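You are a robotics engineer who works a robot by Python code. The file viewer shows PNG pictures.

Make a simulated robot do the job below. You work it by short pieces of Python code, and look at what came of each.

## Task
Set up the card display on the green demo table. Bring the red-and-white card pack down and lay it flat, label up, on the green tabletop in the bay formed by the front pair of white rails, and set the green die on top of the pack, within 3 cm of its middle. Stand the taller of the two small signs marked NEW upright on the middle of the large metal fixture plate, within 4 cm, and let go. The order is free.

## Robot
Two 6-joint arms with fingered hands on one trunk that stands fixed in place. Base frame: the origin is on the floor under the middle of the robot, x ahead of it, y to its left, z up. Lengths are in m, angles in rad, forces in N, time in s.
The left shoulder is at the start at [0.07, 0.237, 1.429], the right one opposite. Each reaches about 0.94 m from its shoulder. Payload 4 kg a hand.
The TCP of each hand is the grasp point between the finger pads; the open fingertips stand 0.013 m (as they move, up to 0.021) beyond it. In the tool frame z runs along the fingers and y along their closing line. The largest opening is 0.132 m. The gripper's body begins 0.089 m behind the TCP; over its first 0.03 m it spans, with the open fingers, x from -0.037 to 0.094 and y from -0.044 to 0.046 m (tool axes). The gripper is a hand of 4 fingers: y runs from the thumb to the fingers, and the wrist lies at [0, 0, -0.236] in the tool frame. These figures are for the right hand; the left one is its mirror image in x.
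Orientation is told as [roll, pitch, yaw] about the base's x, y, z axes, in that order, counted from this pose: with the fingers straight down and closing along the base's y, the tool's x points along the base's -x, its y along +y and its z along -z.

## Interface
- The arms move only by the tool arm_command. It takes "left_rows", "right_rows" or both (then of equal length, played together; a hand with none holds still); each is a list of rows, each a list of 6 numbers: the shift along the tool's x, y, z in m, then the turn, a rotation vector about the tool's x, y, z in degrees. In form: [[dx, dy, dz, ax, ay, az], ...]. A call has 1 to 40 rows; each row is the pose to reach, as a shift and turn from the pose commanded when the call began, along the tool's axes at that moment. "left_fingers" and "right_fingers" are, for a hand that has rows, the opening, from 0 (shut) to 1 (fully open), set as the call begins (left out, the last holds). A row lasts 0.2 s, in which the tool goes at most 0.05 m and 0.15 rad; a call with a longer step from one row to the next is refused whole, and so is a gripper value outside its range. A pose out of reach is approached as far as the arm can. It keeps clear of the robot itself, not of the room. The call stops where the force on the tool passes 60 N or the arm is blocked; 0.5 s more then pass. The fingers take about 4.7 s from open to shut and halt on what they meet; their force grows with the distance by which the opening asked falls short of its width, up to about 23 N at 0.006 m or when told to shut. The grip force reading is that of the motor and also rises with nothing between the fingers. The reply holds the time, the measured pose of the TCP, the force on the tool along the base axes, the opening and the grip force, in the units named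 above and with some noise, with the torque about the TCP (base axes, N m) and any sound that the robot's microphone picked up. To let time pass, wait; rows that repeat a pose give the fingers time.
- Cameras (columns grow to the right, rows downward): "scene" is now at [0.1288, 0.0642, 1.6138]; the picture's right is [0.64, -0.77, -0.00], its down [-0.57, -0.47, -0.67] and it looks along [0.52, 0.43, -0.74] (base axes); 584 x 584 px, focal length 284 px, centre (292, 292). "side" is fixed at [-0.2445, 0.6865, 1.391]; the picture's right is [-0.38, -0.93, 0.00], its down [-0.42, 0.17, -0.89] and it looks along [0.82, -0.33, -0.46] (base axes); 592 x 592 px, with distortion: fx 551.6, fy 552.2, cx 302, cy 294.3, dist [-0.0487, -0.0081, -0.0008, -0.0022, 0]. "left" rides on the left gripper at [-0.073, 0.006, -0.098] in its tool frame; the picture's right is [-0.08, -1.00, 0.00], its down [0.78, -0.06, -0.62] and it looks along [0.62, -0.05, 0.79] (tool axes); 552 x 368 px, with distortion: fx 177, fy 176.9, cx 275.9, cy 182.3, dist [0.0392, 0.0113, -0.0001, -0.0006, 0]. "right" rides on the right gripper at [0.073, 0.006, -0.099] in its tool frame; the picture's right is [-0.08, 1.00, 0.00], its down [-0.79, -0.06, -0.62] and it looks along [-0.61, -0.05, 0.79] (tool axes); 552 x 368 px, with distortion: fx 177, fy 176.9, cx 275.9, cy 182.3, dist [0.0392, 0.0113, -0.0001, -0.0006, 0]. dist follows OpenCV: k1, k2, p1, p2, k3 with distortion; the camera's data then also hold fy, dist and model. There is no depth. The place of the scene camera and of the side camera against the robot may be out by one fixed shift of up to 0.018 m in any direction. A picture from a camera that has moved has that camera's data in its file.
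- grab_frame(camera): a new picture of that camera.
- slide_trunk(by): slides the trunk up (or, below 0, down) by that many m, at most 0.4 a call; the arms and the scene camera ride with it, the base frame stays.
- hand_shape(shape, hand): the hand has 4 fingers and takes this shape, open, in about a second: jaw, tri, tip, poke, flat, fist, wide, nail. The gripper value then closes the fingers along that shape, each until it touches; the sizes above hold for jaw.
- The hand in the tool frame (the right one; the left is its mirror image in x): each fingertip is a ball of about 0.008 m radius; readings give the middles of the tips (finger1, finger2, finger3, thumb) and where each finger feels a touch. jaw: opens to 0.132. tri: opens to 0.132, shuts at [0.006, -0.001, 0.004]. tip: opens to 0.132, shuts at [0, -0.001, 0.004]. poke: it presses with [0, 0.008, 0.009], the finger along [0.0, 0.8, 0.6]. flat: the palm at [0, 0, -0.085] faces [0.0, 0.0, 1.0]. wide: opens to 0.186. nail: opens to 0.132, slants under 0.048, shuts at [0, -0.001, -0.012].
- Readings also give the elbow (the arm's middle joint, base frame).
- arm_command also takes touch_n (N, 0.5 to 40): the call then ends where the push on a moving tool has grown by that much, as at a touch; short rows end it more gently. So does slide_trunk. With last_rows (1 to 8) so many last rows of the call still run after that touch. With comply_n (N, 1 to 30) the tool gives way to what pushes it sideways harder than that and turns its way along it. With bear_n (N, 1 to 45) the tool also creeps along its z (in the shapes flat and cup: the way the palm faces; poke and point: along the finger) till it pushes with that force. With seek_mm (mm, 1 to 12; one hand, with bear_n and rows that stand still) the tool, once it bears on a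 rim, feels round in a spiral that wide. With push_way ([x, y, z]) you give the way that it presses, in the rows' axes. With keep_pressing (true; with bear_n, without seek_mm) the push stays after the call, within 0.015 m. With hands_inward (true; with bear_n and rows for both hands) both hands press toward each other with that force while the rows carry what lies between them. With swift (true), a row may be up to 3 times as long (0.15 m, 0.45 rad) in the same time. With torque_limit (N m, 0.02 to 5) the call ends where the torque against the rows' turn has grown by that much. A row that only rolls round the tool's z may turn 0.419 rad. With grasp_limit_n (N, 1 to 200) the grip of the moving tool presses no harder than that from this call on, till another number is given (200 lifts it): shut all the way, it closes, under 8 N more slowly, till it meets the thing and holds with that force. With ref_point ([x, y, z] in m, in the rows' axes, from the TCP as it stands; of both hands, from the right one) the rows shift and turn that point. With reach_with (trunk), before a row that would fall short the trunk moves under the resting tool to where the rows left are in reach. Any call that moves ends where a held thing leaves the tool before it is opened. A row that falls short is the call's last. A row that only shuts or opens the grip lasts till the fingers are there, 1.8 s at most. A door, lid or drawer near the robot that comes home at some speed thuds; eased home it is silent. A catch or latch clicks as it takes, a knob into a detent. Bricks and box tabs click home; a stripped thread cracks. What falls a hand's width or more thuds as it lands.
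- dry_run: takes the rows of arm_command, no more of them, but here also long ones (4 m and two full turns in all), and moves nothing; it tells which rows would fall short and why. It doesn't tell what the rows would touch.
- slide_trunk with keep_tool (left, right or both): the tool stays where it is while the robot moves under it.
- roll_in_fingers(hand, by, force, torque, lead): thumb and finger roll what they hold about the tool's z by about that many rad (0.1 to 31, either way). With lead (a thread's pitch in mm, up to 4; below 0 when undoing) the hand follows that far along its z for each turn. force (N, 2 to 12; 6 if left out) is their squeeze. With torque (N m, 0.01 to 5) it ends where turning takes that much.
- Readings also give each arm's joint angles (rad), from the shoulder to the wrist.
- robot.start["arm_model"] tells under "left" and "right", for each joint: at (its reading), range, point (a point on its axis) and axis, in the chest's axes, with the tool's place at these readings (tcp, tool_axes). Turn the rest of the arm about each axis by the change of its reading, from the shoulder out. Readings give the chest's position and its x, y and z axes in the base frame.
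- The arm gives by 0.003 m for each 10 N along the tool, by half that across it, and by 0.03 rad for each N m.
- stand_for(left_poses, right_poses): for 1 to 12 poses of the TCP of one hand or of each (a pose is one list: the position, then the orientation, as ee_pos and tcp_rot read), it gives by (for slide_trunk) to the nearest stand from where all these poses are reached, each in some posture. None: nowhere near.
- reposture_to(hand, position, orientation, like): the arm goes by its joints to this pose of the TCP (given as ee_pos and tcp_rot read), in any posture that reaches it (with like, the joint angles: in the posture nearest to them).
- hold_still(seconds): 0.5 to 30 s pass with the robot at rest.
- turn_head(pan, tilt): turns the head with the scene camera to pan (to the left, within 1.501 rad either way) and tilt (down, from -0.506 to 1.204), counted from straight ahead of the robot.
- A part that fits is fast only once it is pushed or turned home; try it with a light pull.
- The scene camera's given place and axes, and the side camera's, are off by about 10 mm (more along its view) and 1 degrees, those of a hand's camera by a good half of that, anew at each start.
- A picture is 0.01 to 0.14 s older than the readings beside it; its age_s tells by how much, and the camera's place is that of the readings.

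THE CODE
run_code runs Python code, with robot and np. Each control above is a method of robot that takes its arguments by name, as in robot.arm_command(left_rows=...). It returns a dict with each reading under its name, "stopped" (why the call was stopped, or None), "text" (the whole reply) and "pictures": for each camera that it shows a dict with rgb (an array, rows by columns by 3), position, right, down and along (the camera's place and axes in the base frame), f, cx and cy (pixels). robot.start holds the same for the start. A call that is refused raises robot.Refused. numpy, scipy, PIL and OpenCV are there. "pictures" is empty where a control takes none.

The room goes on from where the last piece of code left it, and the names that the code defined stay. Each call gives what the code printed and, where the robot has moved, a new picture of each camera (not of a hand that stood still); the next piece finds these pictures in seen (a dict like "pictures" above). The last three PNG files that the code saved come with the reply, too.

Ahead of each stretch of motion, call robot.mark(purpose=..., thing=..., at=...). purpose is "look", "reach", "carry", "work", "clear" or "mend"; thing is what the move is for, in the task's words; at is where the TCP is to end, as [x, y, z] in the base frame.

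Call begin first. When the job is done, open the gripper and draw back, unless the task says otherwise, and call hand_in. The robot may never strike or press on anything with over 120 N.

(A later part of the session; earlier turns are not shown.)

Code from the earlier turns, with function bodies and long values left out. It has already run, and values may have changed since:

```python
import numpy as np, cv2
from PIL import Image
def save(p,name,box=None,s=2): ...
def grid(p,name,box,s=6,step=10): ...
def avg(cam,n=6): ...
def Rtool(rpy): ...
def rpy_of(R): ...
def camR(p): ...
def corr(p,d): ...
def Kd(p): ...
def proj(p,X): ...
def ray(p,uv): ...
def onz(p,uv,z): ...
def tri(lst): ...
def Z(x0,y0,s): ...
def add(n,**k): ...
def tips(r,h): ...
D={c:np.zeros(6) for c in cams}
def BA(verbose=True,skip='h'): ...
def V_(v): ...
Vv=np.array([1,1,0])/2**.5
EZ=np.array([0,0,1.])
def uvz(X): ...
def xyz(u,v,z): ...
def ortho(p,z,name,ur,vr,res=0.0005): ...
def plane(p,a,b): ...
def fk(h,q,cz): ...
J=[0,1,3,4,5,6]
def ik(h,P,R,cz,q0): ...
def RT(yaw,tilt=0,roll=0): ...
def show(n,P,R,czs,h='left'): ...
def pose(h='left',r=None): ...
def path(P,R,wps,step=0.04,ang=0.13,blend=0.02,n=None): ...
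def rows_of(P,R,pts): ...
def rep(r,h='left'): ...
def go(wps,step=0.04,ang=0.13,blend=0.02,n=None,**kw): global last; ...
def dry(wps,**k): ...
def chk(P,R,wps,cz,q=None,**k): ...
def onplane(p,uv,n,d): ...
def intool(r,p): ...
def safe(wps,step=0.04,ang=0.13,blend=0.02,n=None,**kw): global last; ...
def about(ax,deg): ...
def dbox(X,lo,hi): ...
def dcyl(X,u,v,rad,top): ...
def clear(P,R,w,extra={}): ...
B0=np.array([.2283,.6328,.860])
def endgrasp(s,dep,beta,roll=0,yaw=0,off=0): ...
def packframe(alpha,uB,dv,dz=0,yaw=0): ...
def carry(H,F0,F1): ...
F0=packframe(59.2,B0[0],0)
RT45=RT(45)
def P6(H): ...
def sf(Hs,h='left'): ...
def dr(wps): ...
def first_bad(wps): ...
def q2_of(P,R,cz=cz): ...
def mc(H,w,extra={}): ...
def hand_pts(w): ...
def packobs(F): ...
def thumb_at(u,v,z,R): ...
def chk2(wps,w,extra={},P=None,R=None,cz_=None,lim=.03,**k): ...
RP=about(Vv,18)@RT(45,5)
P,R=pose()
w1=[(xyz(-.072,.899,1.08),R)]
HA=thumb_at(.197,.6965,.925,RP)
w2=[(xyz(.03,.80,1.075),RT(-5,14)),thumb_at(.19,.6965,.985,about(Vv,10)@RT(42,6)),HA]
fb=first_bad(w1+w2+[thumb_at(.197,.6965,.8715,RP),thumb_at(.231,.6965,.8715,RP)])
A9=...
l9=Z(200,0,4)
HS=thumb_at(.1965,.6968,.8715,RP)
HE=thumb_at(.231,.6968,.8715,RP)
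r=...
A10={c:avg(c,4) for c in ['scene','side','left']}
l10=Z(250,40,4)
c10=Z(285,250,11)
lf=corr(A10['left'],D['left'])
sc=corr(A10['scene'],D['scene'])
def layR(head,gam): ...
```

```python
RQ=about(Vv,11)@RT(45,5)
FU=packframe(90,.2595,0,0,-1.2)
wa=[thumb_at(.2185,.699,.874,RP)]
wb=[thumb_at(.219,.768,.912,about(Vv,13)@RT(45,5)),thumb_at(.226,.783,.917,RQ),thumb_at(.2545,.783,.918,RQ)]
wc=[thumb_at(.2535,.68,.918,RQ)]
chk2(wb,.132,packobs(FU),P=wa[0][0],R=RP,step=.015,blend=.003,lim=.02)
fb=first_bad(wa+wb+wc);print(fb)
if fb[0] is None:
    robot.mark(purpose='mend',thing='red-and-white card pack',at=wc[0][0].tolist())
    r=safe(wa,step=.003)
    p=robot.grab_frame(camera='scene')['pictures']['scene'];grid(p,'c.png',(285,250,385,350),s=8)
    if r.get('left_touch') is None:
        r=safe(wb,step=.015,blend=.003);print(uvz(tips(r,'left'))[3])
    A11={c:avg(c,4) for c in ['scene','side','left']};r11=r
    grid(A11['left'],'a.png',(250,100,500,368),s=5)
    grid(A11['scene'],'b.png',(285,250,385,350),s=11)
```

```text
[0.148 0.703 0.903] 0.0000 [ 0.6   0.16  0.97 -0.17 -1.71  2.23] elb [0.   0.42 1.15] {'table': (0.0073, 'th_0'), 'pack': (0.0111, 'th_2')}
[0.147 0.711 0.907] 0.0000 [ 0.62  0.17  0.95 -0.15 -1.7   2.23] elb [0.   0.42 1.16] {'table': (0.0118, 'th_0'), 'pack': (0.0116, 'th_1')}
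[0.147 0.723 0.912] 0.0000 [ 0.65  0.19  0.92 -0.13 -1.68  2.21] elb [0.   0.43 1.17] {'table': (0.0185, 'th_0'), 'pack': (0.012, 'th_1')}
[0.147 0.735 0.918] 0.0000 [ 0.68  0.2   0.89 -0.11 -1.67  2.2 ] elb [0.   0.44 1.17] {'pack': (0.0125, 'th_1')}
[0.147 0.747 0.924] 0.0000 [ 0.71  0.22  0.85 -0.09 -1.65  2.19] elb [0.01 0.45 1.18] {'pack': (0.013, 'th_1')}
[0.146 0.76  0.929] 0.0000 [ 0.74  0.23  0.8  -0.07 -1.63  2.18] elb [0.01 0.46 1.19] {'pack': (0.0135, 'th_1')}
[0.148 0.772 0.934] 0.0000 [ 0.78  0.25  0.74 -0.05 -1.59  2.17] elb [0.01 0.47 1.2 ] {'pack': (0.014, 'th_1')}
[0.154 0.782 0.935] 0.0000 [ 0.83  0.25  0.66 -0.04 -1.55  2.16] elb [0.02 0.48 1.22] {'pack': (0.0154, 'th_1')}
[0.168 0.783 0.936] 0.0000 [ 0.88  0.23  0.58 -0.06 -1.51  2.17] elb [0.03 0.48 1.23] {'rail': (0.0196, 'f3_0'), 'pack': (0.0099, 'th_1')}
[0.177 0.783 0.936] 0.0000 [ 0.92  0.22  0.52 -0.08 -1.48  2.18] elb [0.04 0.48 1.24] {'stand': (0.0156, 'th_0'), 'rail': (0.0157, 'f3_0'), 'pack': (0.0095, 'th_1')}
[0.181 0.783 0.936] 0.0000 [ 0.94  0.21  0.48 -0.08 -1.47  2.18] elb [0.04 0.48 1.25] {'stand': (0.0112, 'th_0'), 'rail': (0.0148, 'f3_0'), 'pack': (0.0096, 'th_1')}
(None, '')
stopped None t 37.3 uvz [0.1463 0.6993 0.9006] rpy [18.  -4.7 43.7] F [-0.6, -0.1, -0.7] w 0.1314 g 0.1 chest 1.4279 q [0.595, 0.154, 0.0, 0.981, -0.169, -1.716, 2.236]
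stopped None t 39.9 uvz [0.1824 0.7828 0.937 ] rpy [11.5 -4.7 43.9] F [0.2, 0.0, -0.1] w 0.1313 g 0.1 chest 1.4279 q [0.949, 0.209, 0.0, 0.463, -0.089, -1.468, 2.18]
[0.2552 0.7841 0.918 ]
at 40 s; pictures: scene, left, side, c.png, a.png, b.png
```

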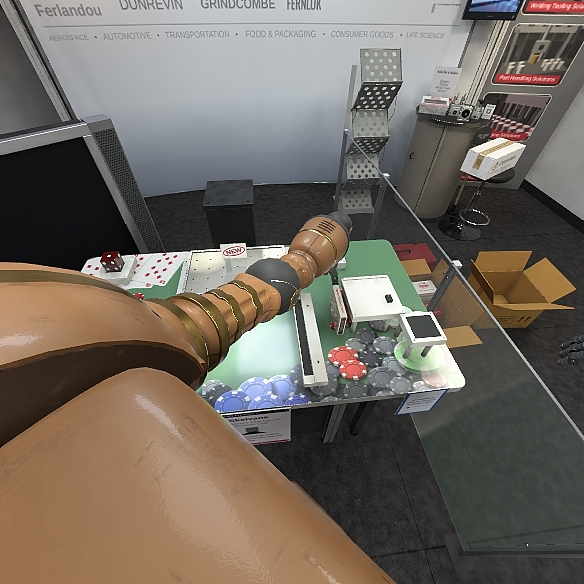

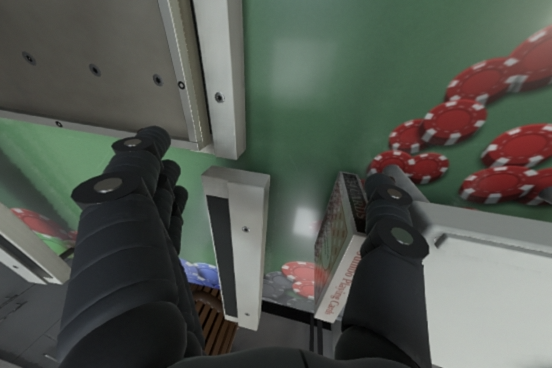

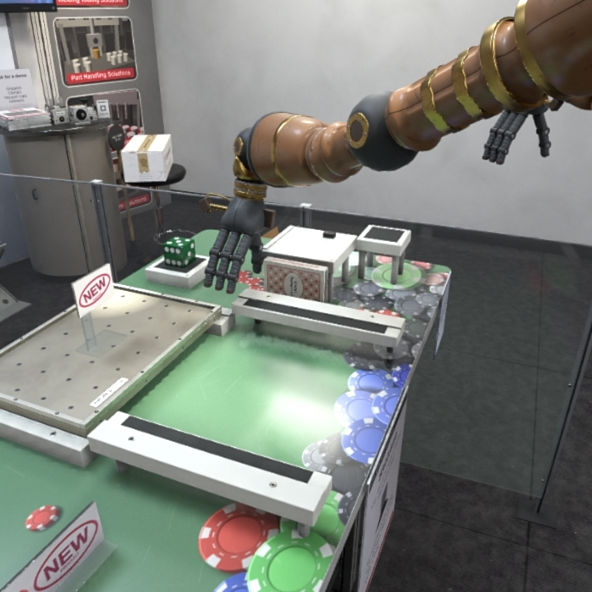

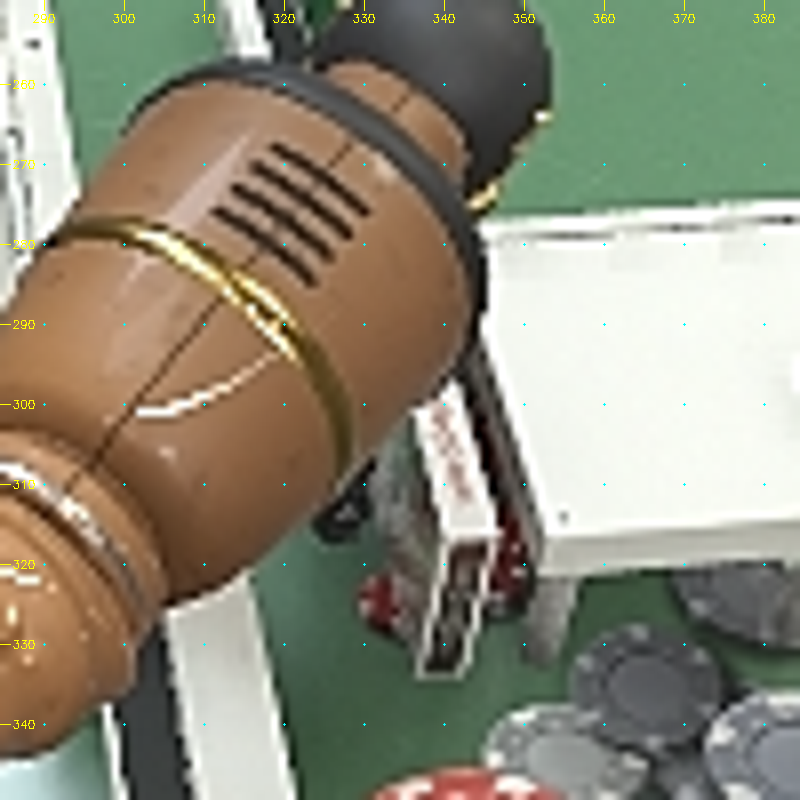

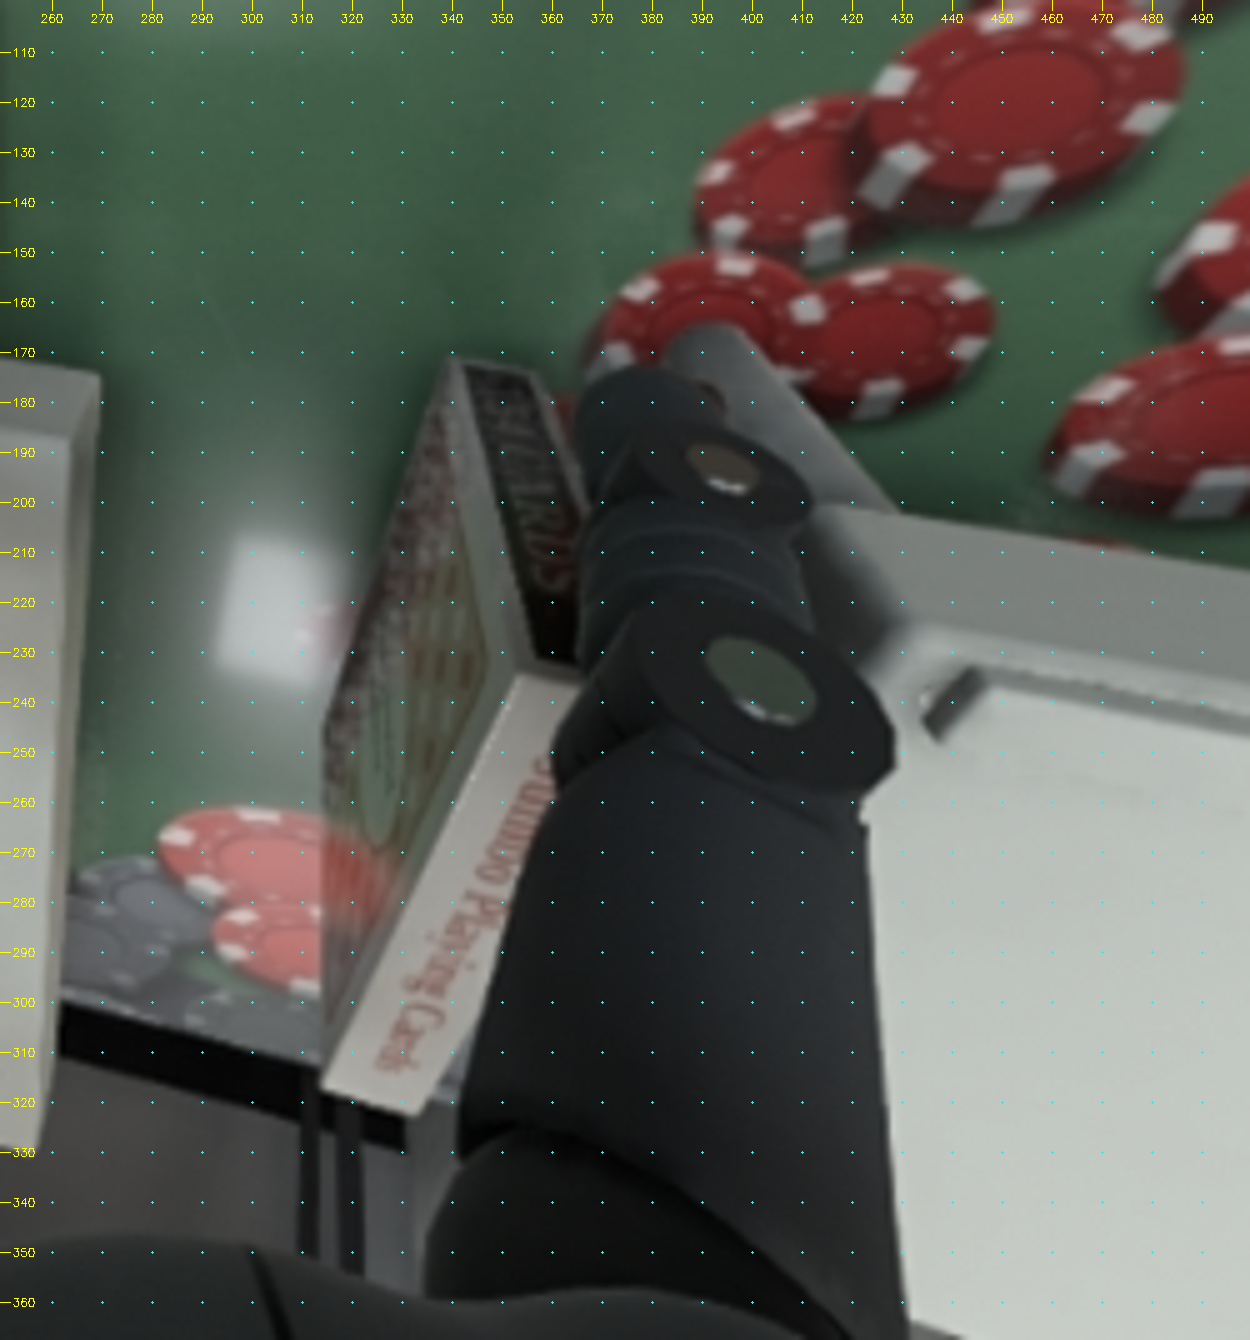

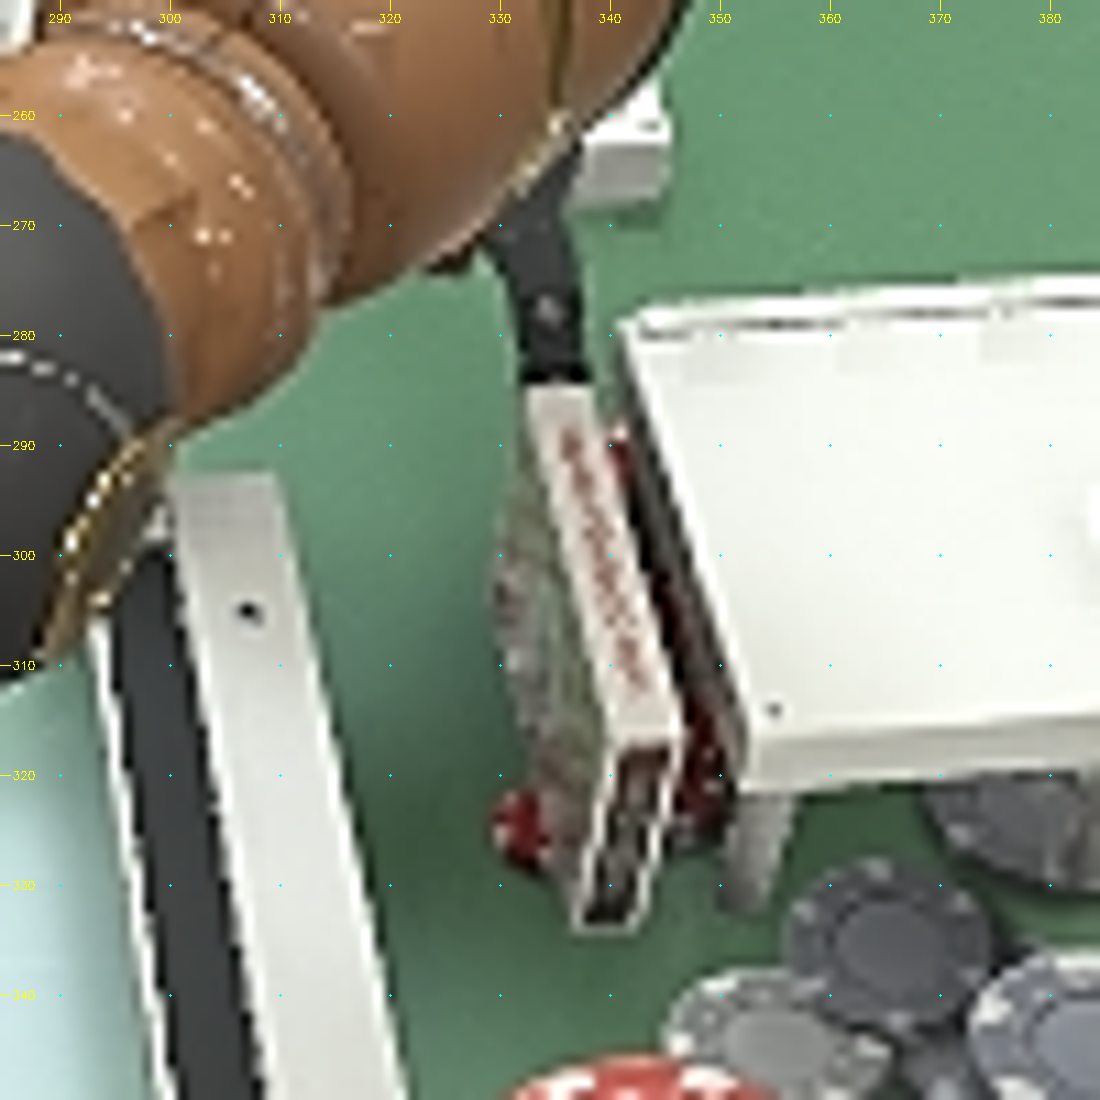

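```python
l11=Z(250,100,5);lf=corr(A11['left'],D['left']);sc=corr(A11['scene'],D['scene'])
a=[uvz(onz(lf,l11(*p),z)) for p,z in [((452,357),.860),((535,372),.860),((520,673),.949),((320,1083),.949),((417,1116),.949)]];print(a)
print([uvz(onz(sc,c10(*p),.949)) for p in [(524,386),(590,384),(612,738),(682,735)]])
uf=(a[0][0]+a[1][0])/2;print(uf)
robot.mark(purpose='mend',thing='red-and-white card pack',at=thumb_at(.2525,.68,.918,RQ)[0].tolist())
assert abs(uf-.252)<.003
r=safe([thumb_at(.2525,.68,.918,RQ)],step=.005,touch_n=8);print(uvz(tips(r,'left'))[3])
A12={c:avg(c,4) for c in ['scene','side','left']};r12=r
grid(A12['left'],'a.png',(250,100,500,368),s=5)
grid(A12['scene'],'b.png',(295,280,395,380),s=11)
```

```text
[array([0.2429, 0.7612, 0.86  ]), array([0.2602, 0.7607, 0.86  ]), array([0.2426, 0.7607, 0.949 ]), array([0.2395, 0.6346, 0.949 ]), array([0.2596, 0.6326, 0.949 ])]
[array([0.2425, 0.762 , 0.949 ]), array([0.2617, 0.7608, 0.949 ]), array([0.2394, 0.6333, 0.949 ]), array([0.2578, 0.6324, 0.949 ])]
0.25154904634032754
stopped None t 44.9 uvz [0.1798 0.6803 0.9369] rpy [10.5 -4.9 44.1] F [1.1, 0.0, 0.4] w 0.1304 g 0.1 chest 1.4279 q [0.548, 0.14, 0.0, 1.185, -0.077, -1.791, 2.257]
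left_touch [None, None, None, [0.0101, -0.0656, -0.0277]]
[0.2538 0.68   0.9204]
at 45 s; pictures: scene, left, side, a.png, b.png
```

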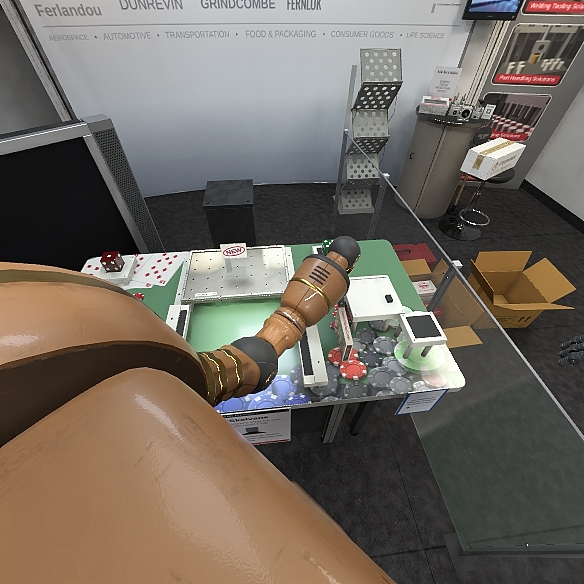

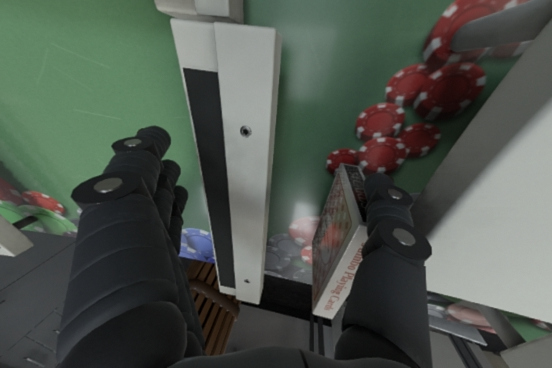

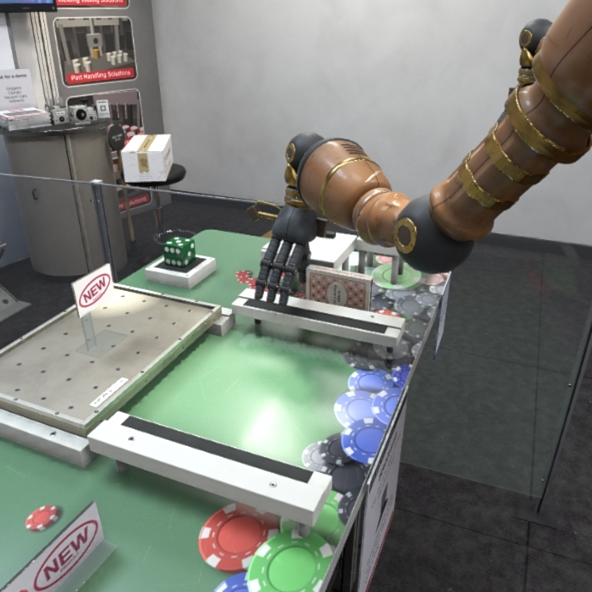

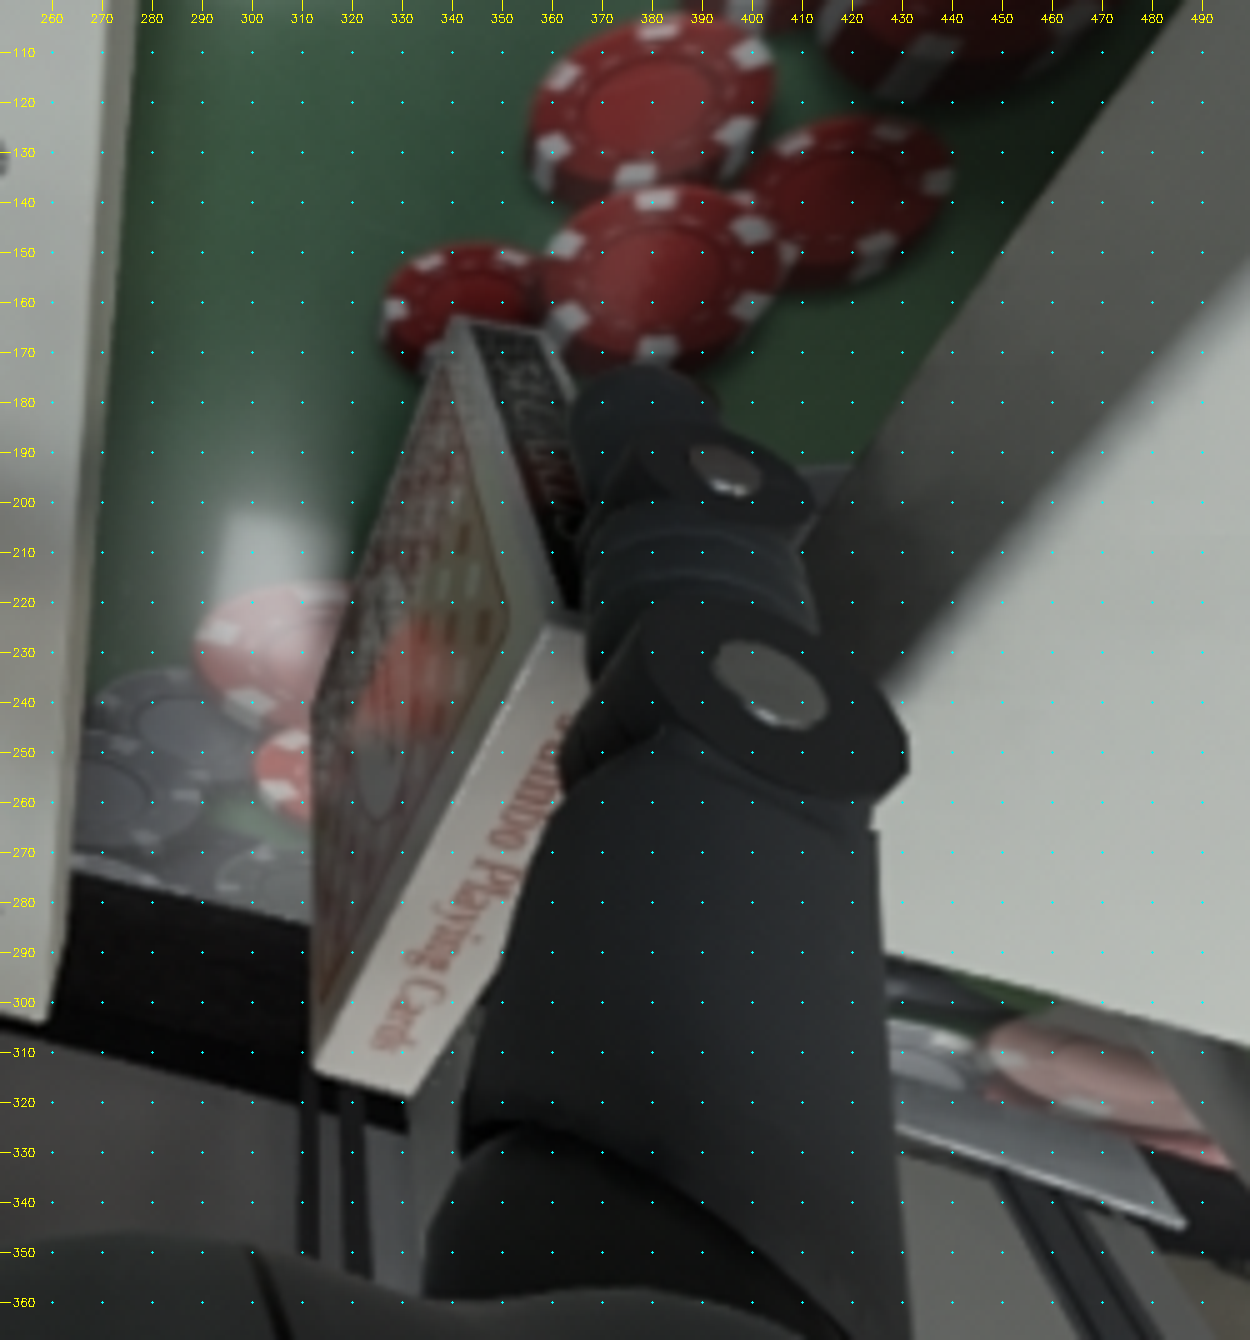

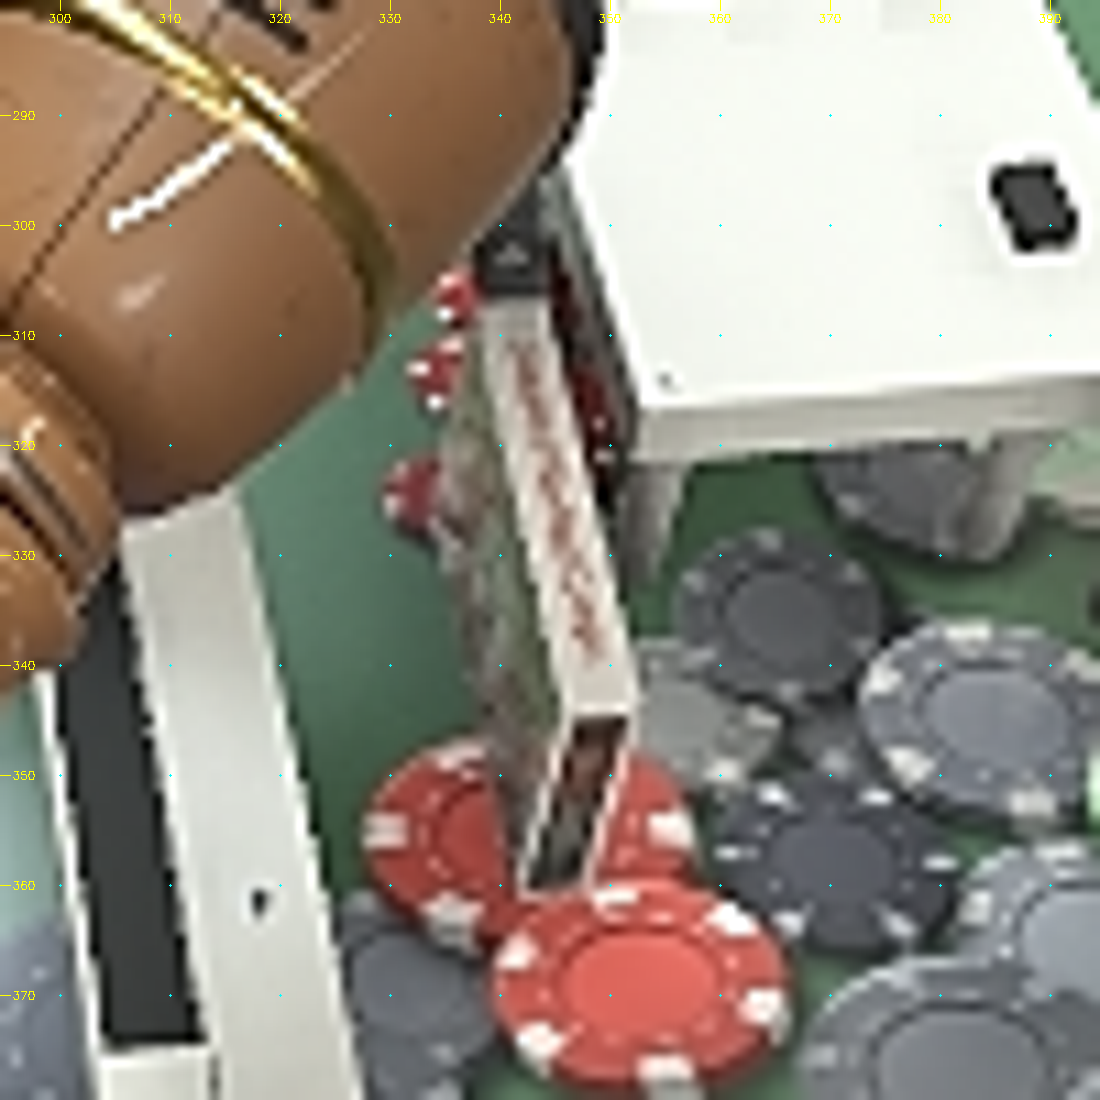

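```python
lf=corr(A12['left'],D['left']);sc=corr(A12['scene'],D['scene']);c12=Z(295,280,11)
a=np.array([uvz(onz(lf,l11(*p),z)) for p,z in [((454,315),.860),((545,329),.860),((315,1068),.949),((411,1099),.949)]]);print(a)
b=np.array([uvz(onz(sc,c12(*p),.949)) for p in [(478,297),(547,295),(565,715),(640,710)]]);print(b)
Cp=(a.mean(0)+b.mean(0))/2;dd=(a[:2].mean(0)-a[2:].mean(0)+b[:2].mean(0)-b[2:].mean(0));yawp=-np.degrees(np.arctan2(dd[0],dd[1]));print(Cp,yawp)
Rg=RT(45+yawp)
GT=xyz(Cp[0]-.001,Cp[1]-.002,.928)
FU=packframe(90,Cp[0]+.01-.064*np.sin(np.radians(-yawp)),Cp[1]-.0637-B0[1],0,yawp)
print(clear(GT,Rg,.04,packobs(FU)))
rl=lambda d:about(Vv,-d)@RT45
cw=[(GT+[0,0,.03],Rg),(xyz(.235,.603,1.007),rl(6)),(xyz(.07,.62,1.007),rl(14)),(xyz(0.0,.628,.95),rl(25)),(xyz(-.035,.63,.925),rl(45)),(xyz(-.06,.63,.905),rl(60))]
chk2(cw,.02,P=GT,R=Rg,step=.03,ang=.1,blend=.01,lim=.02)
print(first_bad([(GT+[0,0,.05],Rg),(GT,Rg)]+cw))
```

```text
[[0.2397 0.6675 0.86  ]
 [0.2581 0.6673 0.86  ]
 [0.2351 0.5388 0.949 ]
 [0.2545 0.5368 0.949 ]]
[[0.2412 0.6712 0.949 ]
 [0.2599 0.67   0.949 ]
 [0.2337 0.5402 0.949 ]
 [0.252  0.5397 0.949 ]]
[0.2468 0.6039 0.9267] -2.599999398910226
{'table': (0.055, 'th_0'), 'stand': (0.0147, 'th_1'), 'leg': (0.0217, 'th_1'), 'rail': (0.0275, 'f3_1'), 'railL': (0.3963, 'f3_2'), 'small': (0.099, 'th_2'), 'plate': (0.1515, 'f1_1'), 'sign': (0.3235, 'body'), 'pad': (0.2647, 'body'), 'lowsign': (0.5323, 'f1_2'), 'pack': (0.0096, 'th_0')}
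[0.246 0.602 0.938] 0.0000 [ 0.47  0.03  1.34  0.03 -1.81  2.3 ] elb [0.01 0.36 1.12] {'stand': (0.0145, 'th_1')}
[0.245 0.602 0.957] 0.0000 [ 0.48  0.03  1.39  0.03 -1.86  2.3 ] elb [0.01 0.36 1.12] {'stand': (0.016, 'th_0')}
[0.24  0.603 0.985] 0.0000 [ 0.46  0.07  1.49  0.11 -1.91  2.35] elb [-0.    0.37  1.12] {}
[0.227 0.604 1.005] 0.0000 [ 0.43  0.13  1.59  0.21 -1.94  2.39] elb [-0.02  0.37  1.12] {}
[0.2   0.607 1.007] 0.0000 [ 0.38  0.21  1.66  0.31 -1.94  2.42] elb [-0.06  0.38  1.11] {}
[0.171 0.61  1.007] 0.0000 [ 0.32  0.3   1.73  0.43 -1.92  2.45] elb [-0.1   0.39  1.11] {}
[0.142 0.613 1.007] 0.0000 [ 0.25  0.41  1.78  0.56 -1.87  2.49] elb [-0.14  0.4   1.12] {}
[0.114 0.616 1.007] 0.0000 [ 0.18  0.53  1.83  0.7  -1.8   2.54] elb [-0.18  0.41  1.13] {}
[0.085 0.618 1.007] 0.0000 [ 0.1   0.66  1.86  0.83 -1.7   2.57] elb [-0.23  0.42  1.15] {}
[0.059 0.621 0.998] 0.0000 [-0.01  0.8   1.87  0.97 -1.54  2.59] elb [-0.28  0.42  1.18] {}
[0.037 0.624 0.98 ] 0.0000 [-0.13  0.92  1.85  1.09 -1.33  2.56] elb [-0.32  0.42  1.21] {}
[0.015 0.626 0.962] 0.0000 [-0.25  1.02  1.82  1.21 -1.13  2.5 ] elb [-0.34  0.42  1.24] {}
[-0.003  0.628  0.948] 0.0000 [-0.36  1.09  1.77  1.36 -0.94  2.4 ] elb [-0.36  0.42  1.26] {}
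[-0.013  0.629  0.941] 0.0000 [-0.45  1.15  1.73  1.56 -0.77  2.24] elb [-0.37  0.42  1.28] {}
[-0.023  0.629  0.934] 0.0000 [-0.51  1.16  1.67  1.79 -0.67  2.01] elb [-0.38  0.42  1.29] {}
[-0.032  0.63   0.927] 0.0000 [-0.54  1.14  1.59  2.03 -0.65  1.74] elb [-0.38  0.41  1.28] {}
[-0.042  0.63   0.92 ] 0.0000 [-0.54  1.09  1.51  2.23 -0.69  1.51] elb [-0.38  0.4   1.27] {}
[-0.051  0.63   0.912] 0.0000 [-0.52  1.03  1.41  2.37 -0.77  1.32] elb [-0.38  0.39  1.25] {}
[-0.057  0.63   0.907] 0.0000 [-0.49  0.98  1.33  2.44 -0.85  1.22] elb [-0.37  0.38  1.24] {'table': (0.0158, 'f1_1')}
[-0.06   0.63   0.905] 0.0000 [-0.47  0.96  1.29  2.46 -0.89  1.17] elb [-0.37  0.38  1.23] {'table': (0.0125, 'f1_1'), 'railL': (0.0157, 'body')}
(None, '')
at 45 s; pictures: scene, side
```

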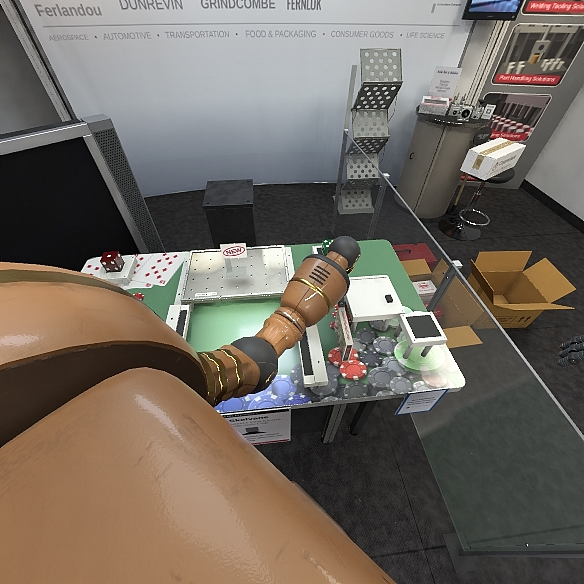

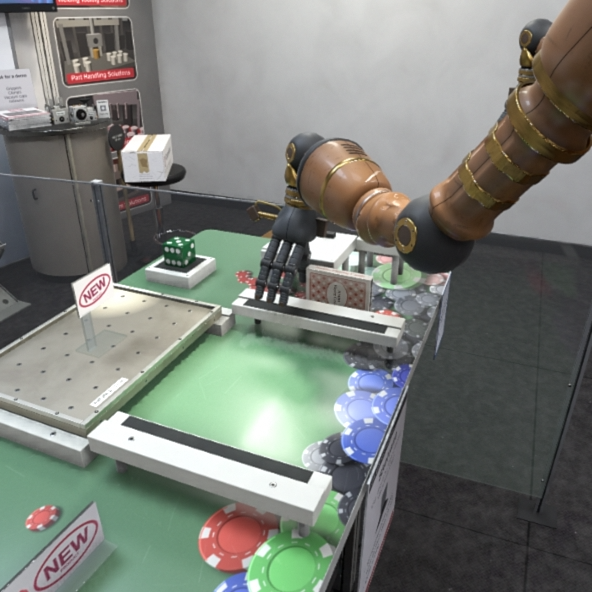

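```python
robot.mark(purpose='mend',thing='red-and-white card pack',at=GT.tolist())
r=safe([thumb_at(.2525,.691,.924,RQ),thumb_at(.252,.692,.98,about(Vv,6)@RT(44,4))],step=.02,blend=.003)
r=safe([(GT+[0,0,.05],Rg)],n=13,left_fingers=0.3)
A13={c:avg(c,3) for c in ['scene','left']};r13=r
lf=corr(A13['left'],D['left']);im=A13['left']['rgb'].copy()
def drawpack(p,F,name,box,s):
    C=np.array([[a,b,c] for a in(0,.089) for b in(0,.1275) for c in(0,.02)])@F[1].T+F[0]
    im=np.array(Image.fromarray(p['rgb']).crop(box).resize(((box[2]-box[0])*s,(box[3]-box[1])*s),Image.BICUBIC))
    for x,y in proj(p,C): cv2.circle(im,(int((x+.5-box[0])*s),int((y+.5-box[1])*s)),4,(255,255,0),1)
    Image.fromarray(im).save(name)
drawpack(lf,FU,'a.png',(170,20,390,280),4)
```

```text
stopped None t 46.6 uvz [0.1757 0.6932 0.9914] rpy [ 6.1 -3.9 43.5] F [0.3, -0.1, 0.5] w 0.1316 g 0.0 chest 1.4279 q [0.571, 0.208, 0.0, 1.307, 0.051, -1.897, 2.236]
stopped None t 49.6 uvz [0.2464 0.602  0.9795] rpy [ 0.2  0.1 42.3] F [-0.5, -0.6, -0.2] w 0.0405 g 0.0 chest 1.4279 q [0.496, 0.031, 0.0, 1.424, 0.026, -1.923, 2.306]
at 50 s; pictures: scene, left, side, a.png
```

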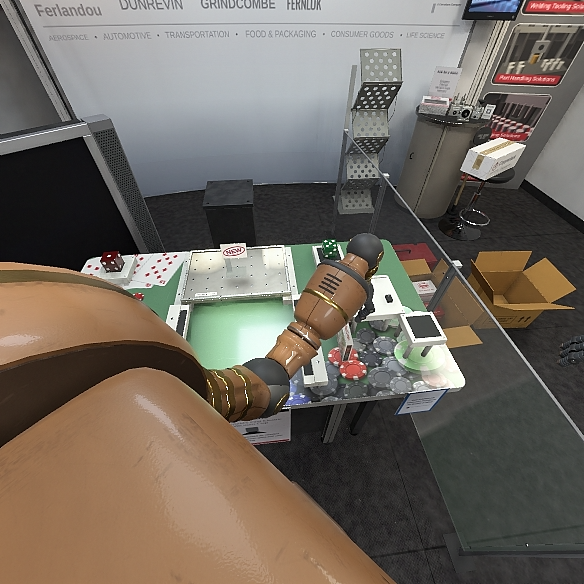

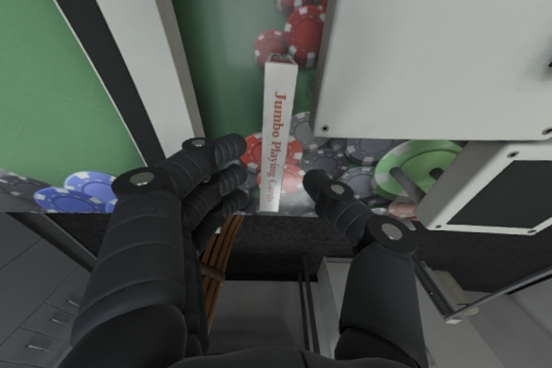

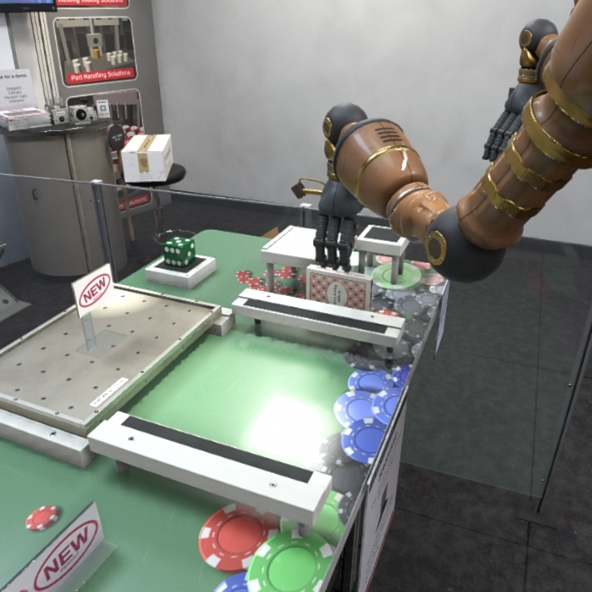

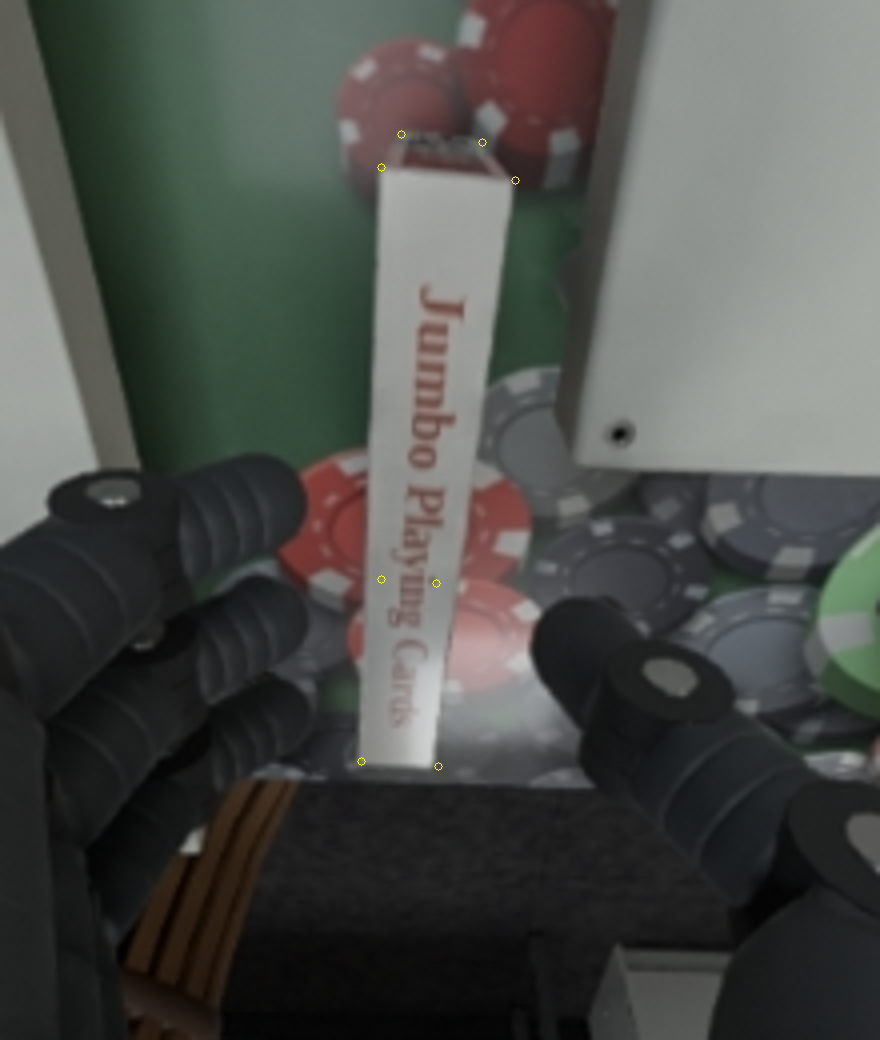

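```python
GT=xyz(.2452,.6025,.928)
robot.mark(purpose='mend',thing='red-and-white card pack',at=GT.tolist())
r=safe([(GT,Rg)],step=.015)
assert r['stopped'] is None and r.get('left_touch') is None
last=r=robot.arm_command(left_rows=[[0]*6],left_fingers=0.0,grasp_limit_n=16);rep(r);print(r['left_fingertips'],r.get('left_touch'),r.get('left_mean force'))
A14=avg('left',3);r14=r
if r.get('left_touch') and all(t is not None for t in r['left_touch']) and r['left_grasp_force']>10:
    robot.mark(purpose='carry',thing='red-and-white card pack',at=xyz(-.06,.63,.90).tolist())
    r=safe([(xyz(.242,.6025,.958),Rg)],step=.012);print(r['left_fingertips'])
A15={c:avg(c,3) for c in ['scene','side','left']};r15=r
save(np.hstack([A14['rgb'][20:330,170:400],A15['left']['rgb'][20:330,170:400]]),'a.png',s=3)
```

```text
stopped None t 51.0 uvz [0.2449 0.6015 0.9262] rpy [-0.1  0.2 42.3] F [0.9, 0.3, 0.1] w 0.0405 g 0.1 chest 1.4279 q [0.461, 0.035, 0.0, 1.321, 0.037, -1.782, 2.304]
stopped None t 53.1 uvz [0.2447 0.6015 0.9261] rpy [-0.1  0.2 42.3] F [0.3, 0.6, 0.8] w 0.0176 g 15.6 chest 1.4279 q [0.461, 0.035, 0.0, 1.321, 0.035, -1.782, 2.304]
[[-0.0228, 0.0148, 0.0055], [0.0008, 0.0153, 0.0054], [0.0223, 0.0156, 0.0047], [0.0002, -0.0174, 0.0023]] [[-0.0233, 0.0095, 0.0049], [0.0005, 0.0094, 0.0056], [0.0229, 0.0079, 0.0053], [0.0002, -0.0105, 0.0025]] [-0.15, 0.13, 0.29]
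stopped None t 54.4 uvz [0.2422 0.6025 0.9598] rpy [-0.1 -0.3 42.3] F [0.7, -0.7, -2.8] w 0.0175 g 16.3 chest 1.4279 q [0.469, 0.04, 0.0, 1.407, 0.035, -1.868, 2.304]
left_touch [[-0.0222, 0.0093, 0.006], [0.0, 0.0098, 0.0047], [0.0228, 0.0091, 0.0053], [-0.0002, -0.0111, 0.0033]]
[[-0.0228, 0.0148, 0.0055], [0.0008, 0.0153, 0.0054], [0.0223, 0.0156, 0.0047], [0.0002, -0.0174, 0.0023]]
at 54 s; pictures: scene, left, side, a.png
```

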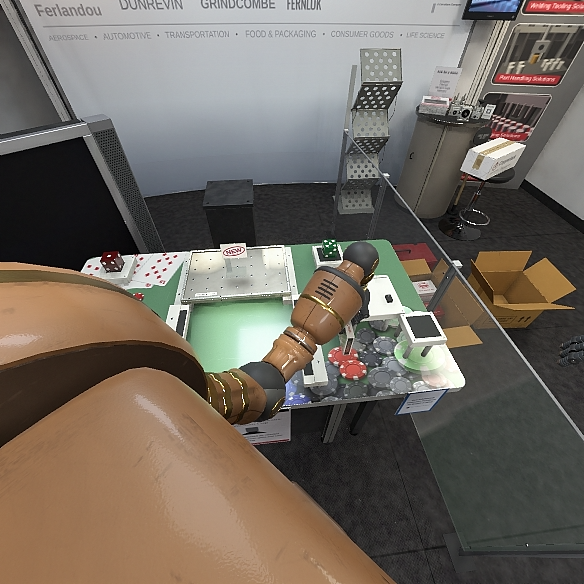

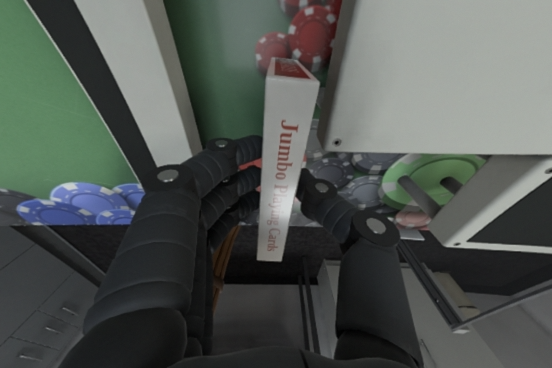

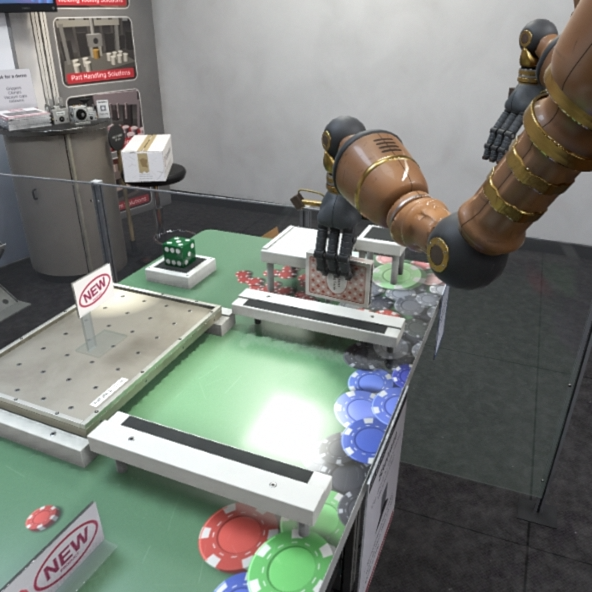

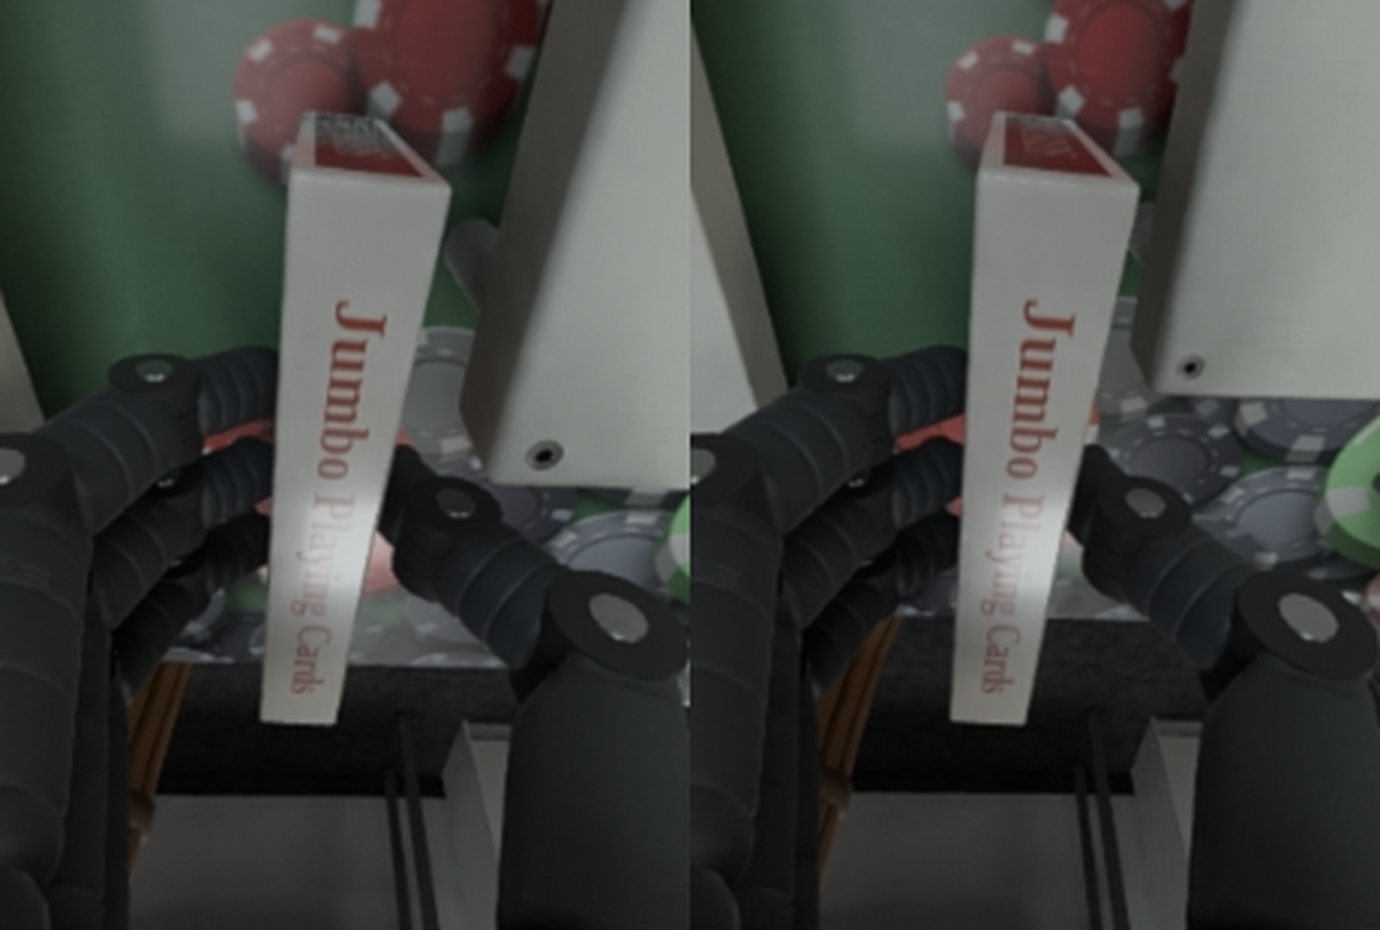

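```python
E=np.array([0,.0095,.0661])
def edge_at(u,v,z,R): return xyz(u,v,z)-R@E,R
cw=[(xyz(.233,.603,1.009),rl(6)),(xyz(.07,.617,1.009),rl(14)),edge_at(.014,.622,.885,rl(25)),edge_at(.008,.622,.865,rl(38)),edge_at(.008,.622,.8635,rl(48)),edge_at(.008,.622,.8625,rl(58))]
robot.mark(purpose='carry',thing='red-and-white card pack',at=edge_at(.008,.622,.86,rl(62))[0].tolist())
r=safe(cw,step=.02,ang=.07,blend=.008)
A16={c:avg(c,3) for c in ['scene','side','left']};r16=r
P,R=pose();print(uvz(P+R@E),clear(P,R,.018))
grid(A16['side'],'a.png',(170,280,400,520),s=5)
grid(A16['scene'],'b.png',(170,280,300,380),s=9)
save(A16['left'],'c.png',s=2.4)
```

```text
stopped None t 59.9 uvz [-0.0423  0.6203  0.905 ] rpy [-58.   -0.3  45.1] F [-0.1, -1.1, -1.1] w 0.017 g 16.2 chest 1.4279 q [-0.492, 0.965, 0.0, 1.379, 2.393, -0.803, 1.246]
left_touch [[-0.0233, 0.0093, 0.0049], [0.0, 0.0085, 0.0049], [0.0231, 0.0091, 0.0058], [-0.0004, -0.0114, 0.0026]]
[0.0087 0.6206 0.8619] {'table': (0.0142, 'f3_1'), 'stand': (0.2949, 'th_0'), 'leg': (0.3027, 'th_0'), 'rail': (0.1301, 'th_0'), 'railL': (0.0321, 'body'), 'small': (0.4281, 'th_0'), 'plate': (0.067, 'body'), 'sign': (0.1809, 'body'), 'pad': (0.3836, 'f1_0'), 'lowsign': (0.0966, 'body')}
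at 60 s; pictures: scene, left, side, a.png, b.png, c.png
```

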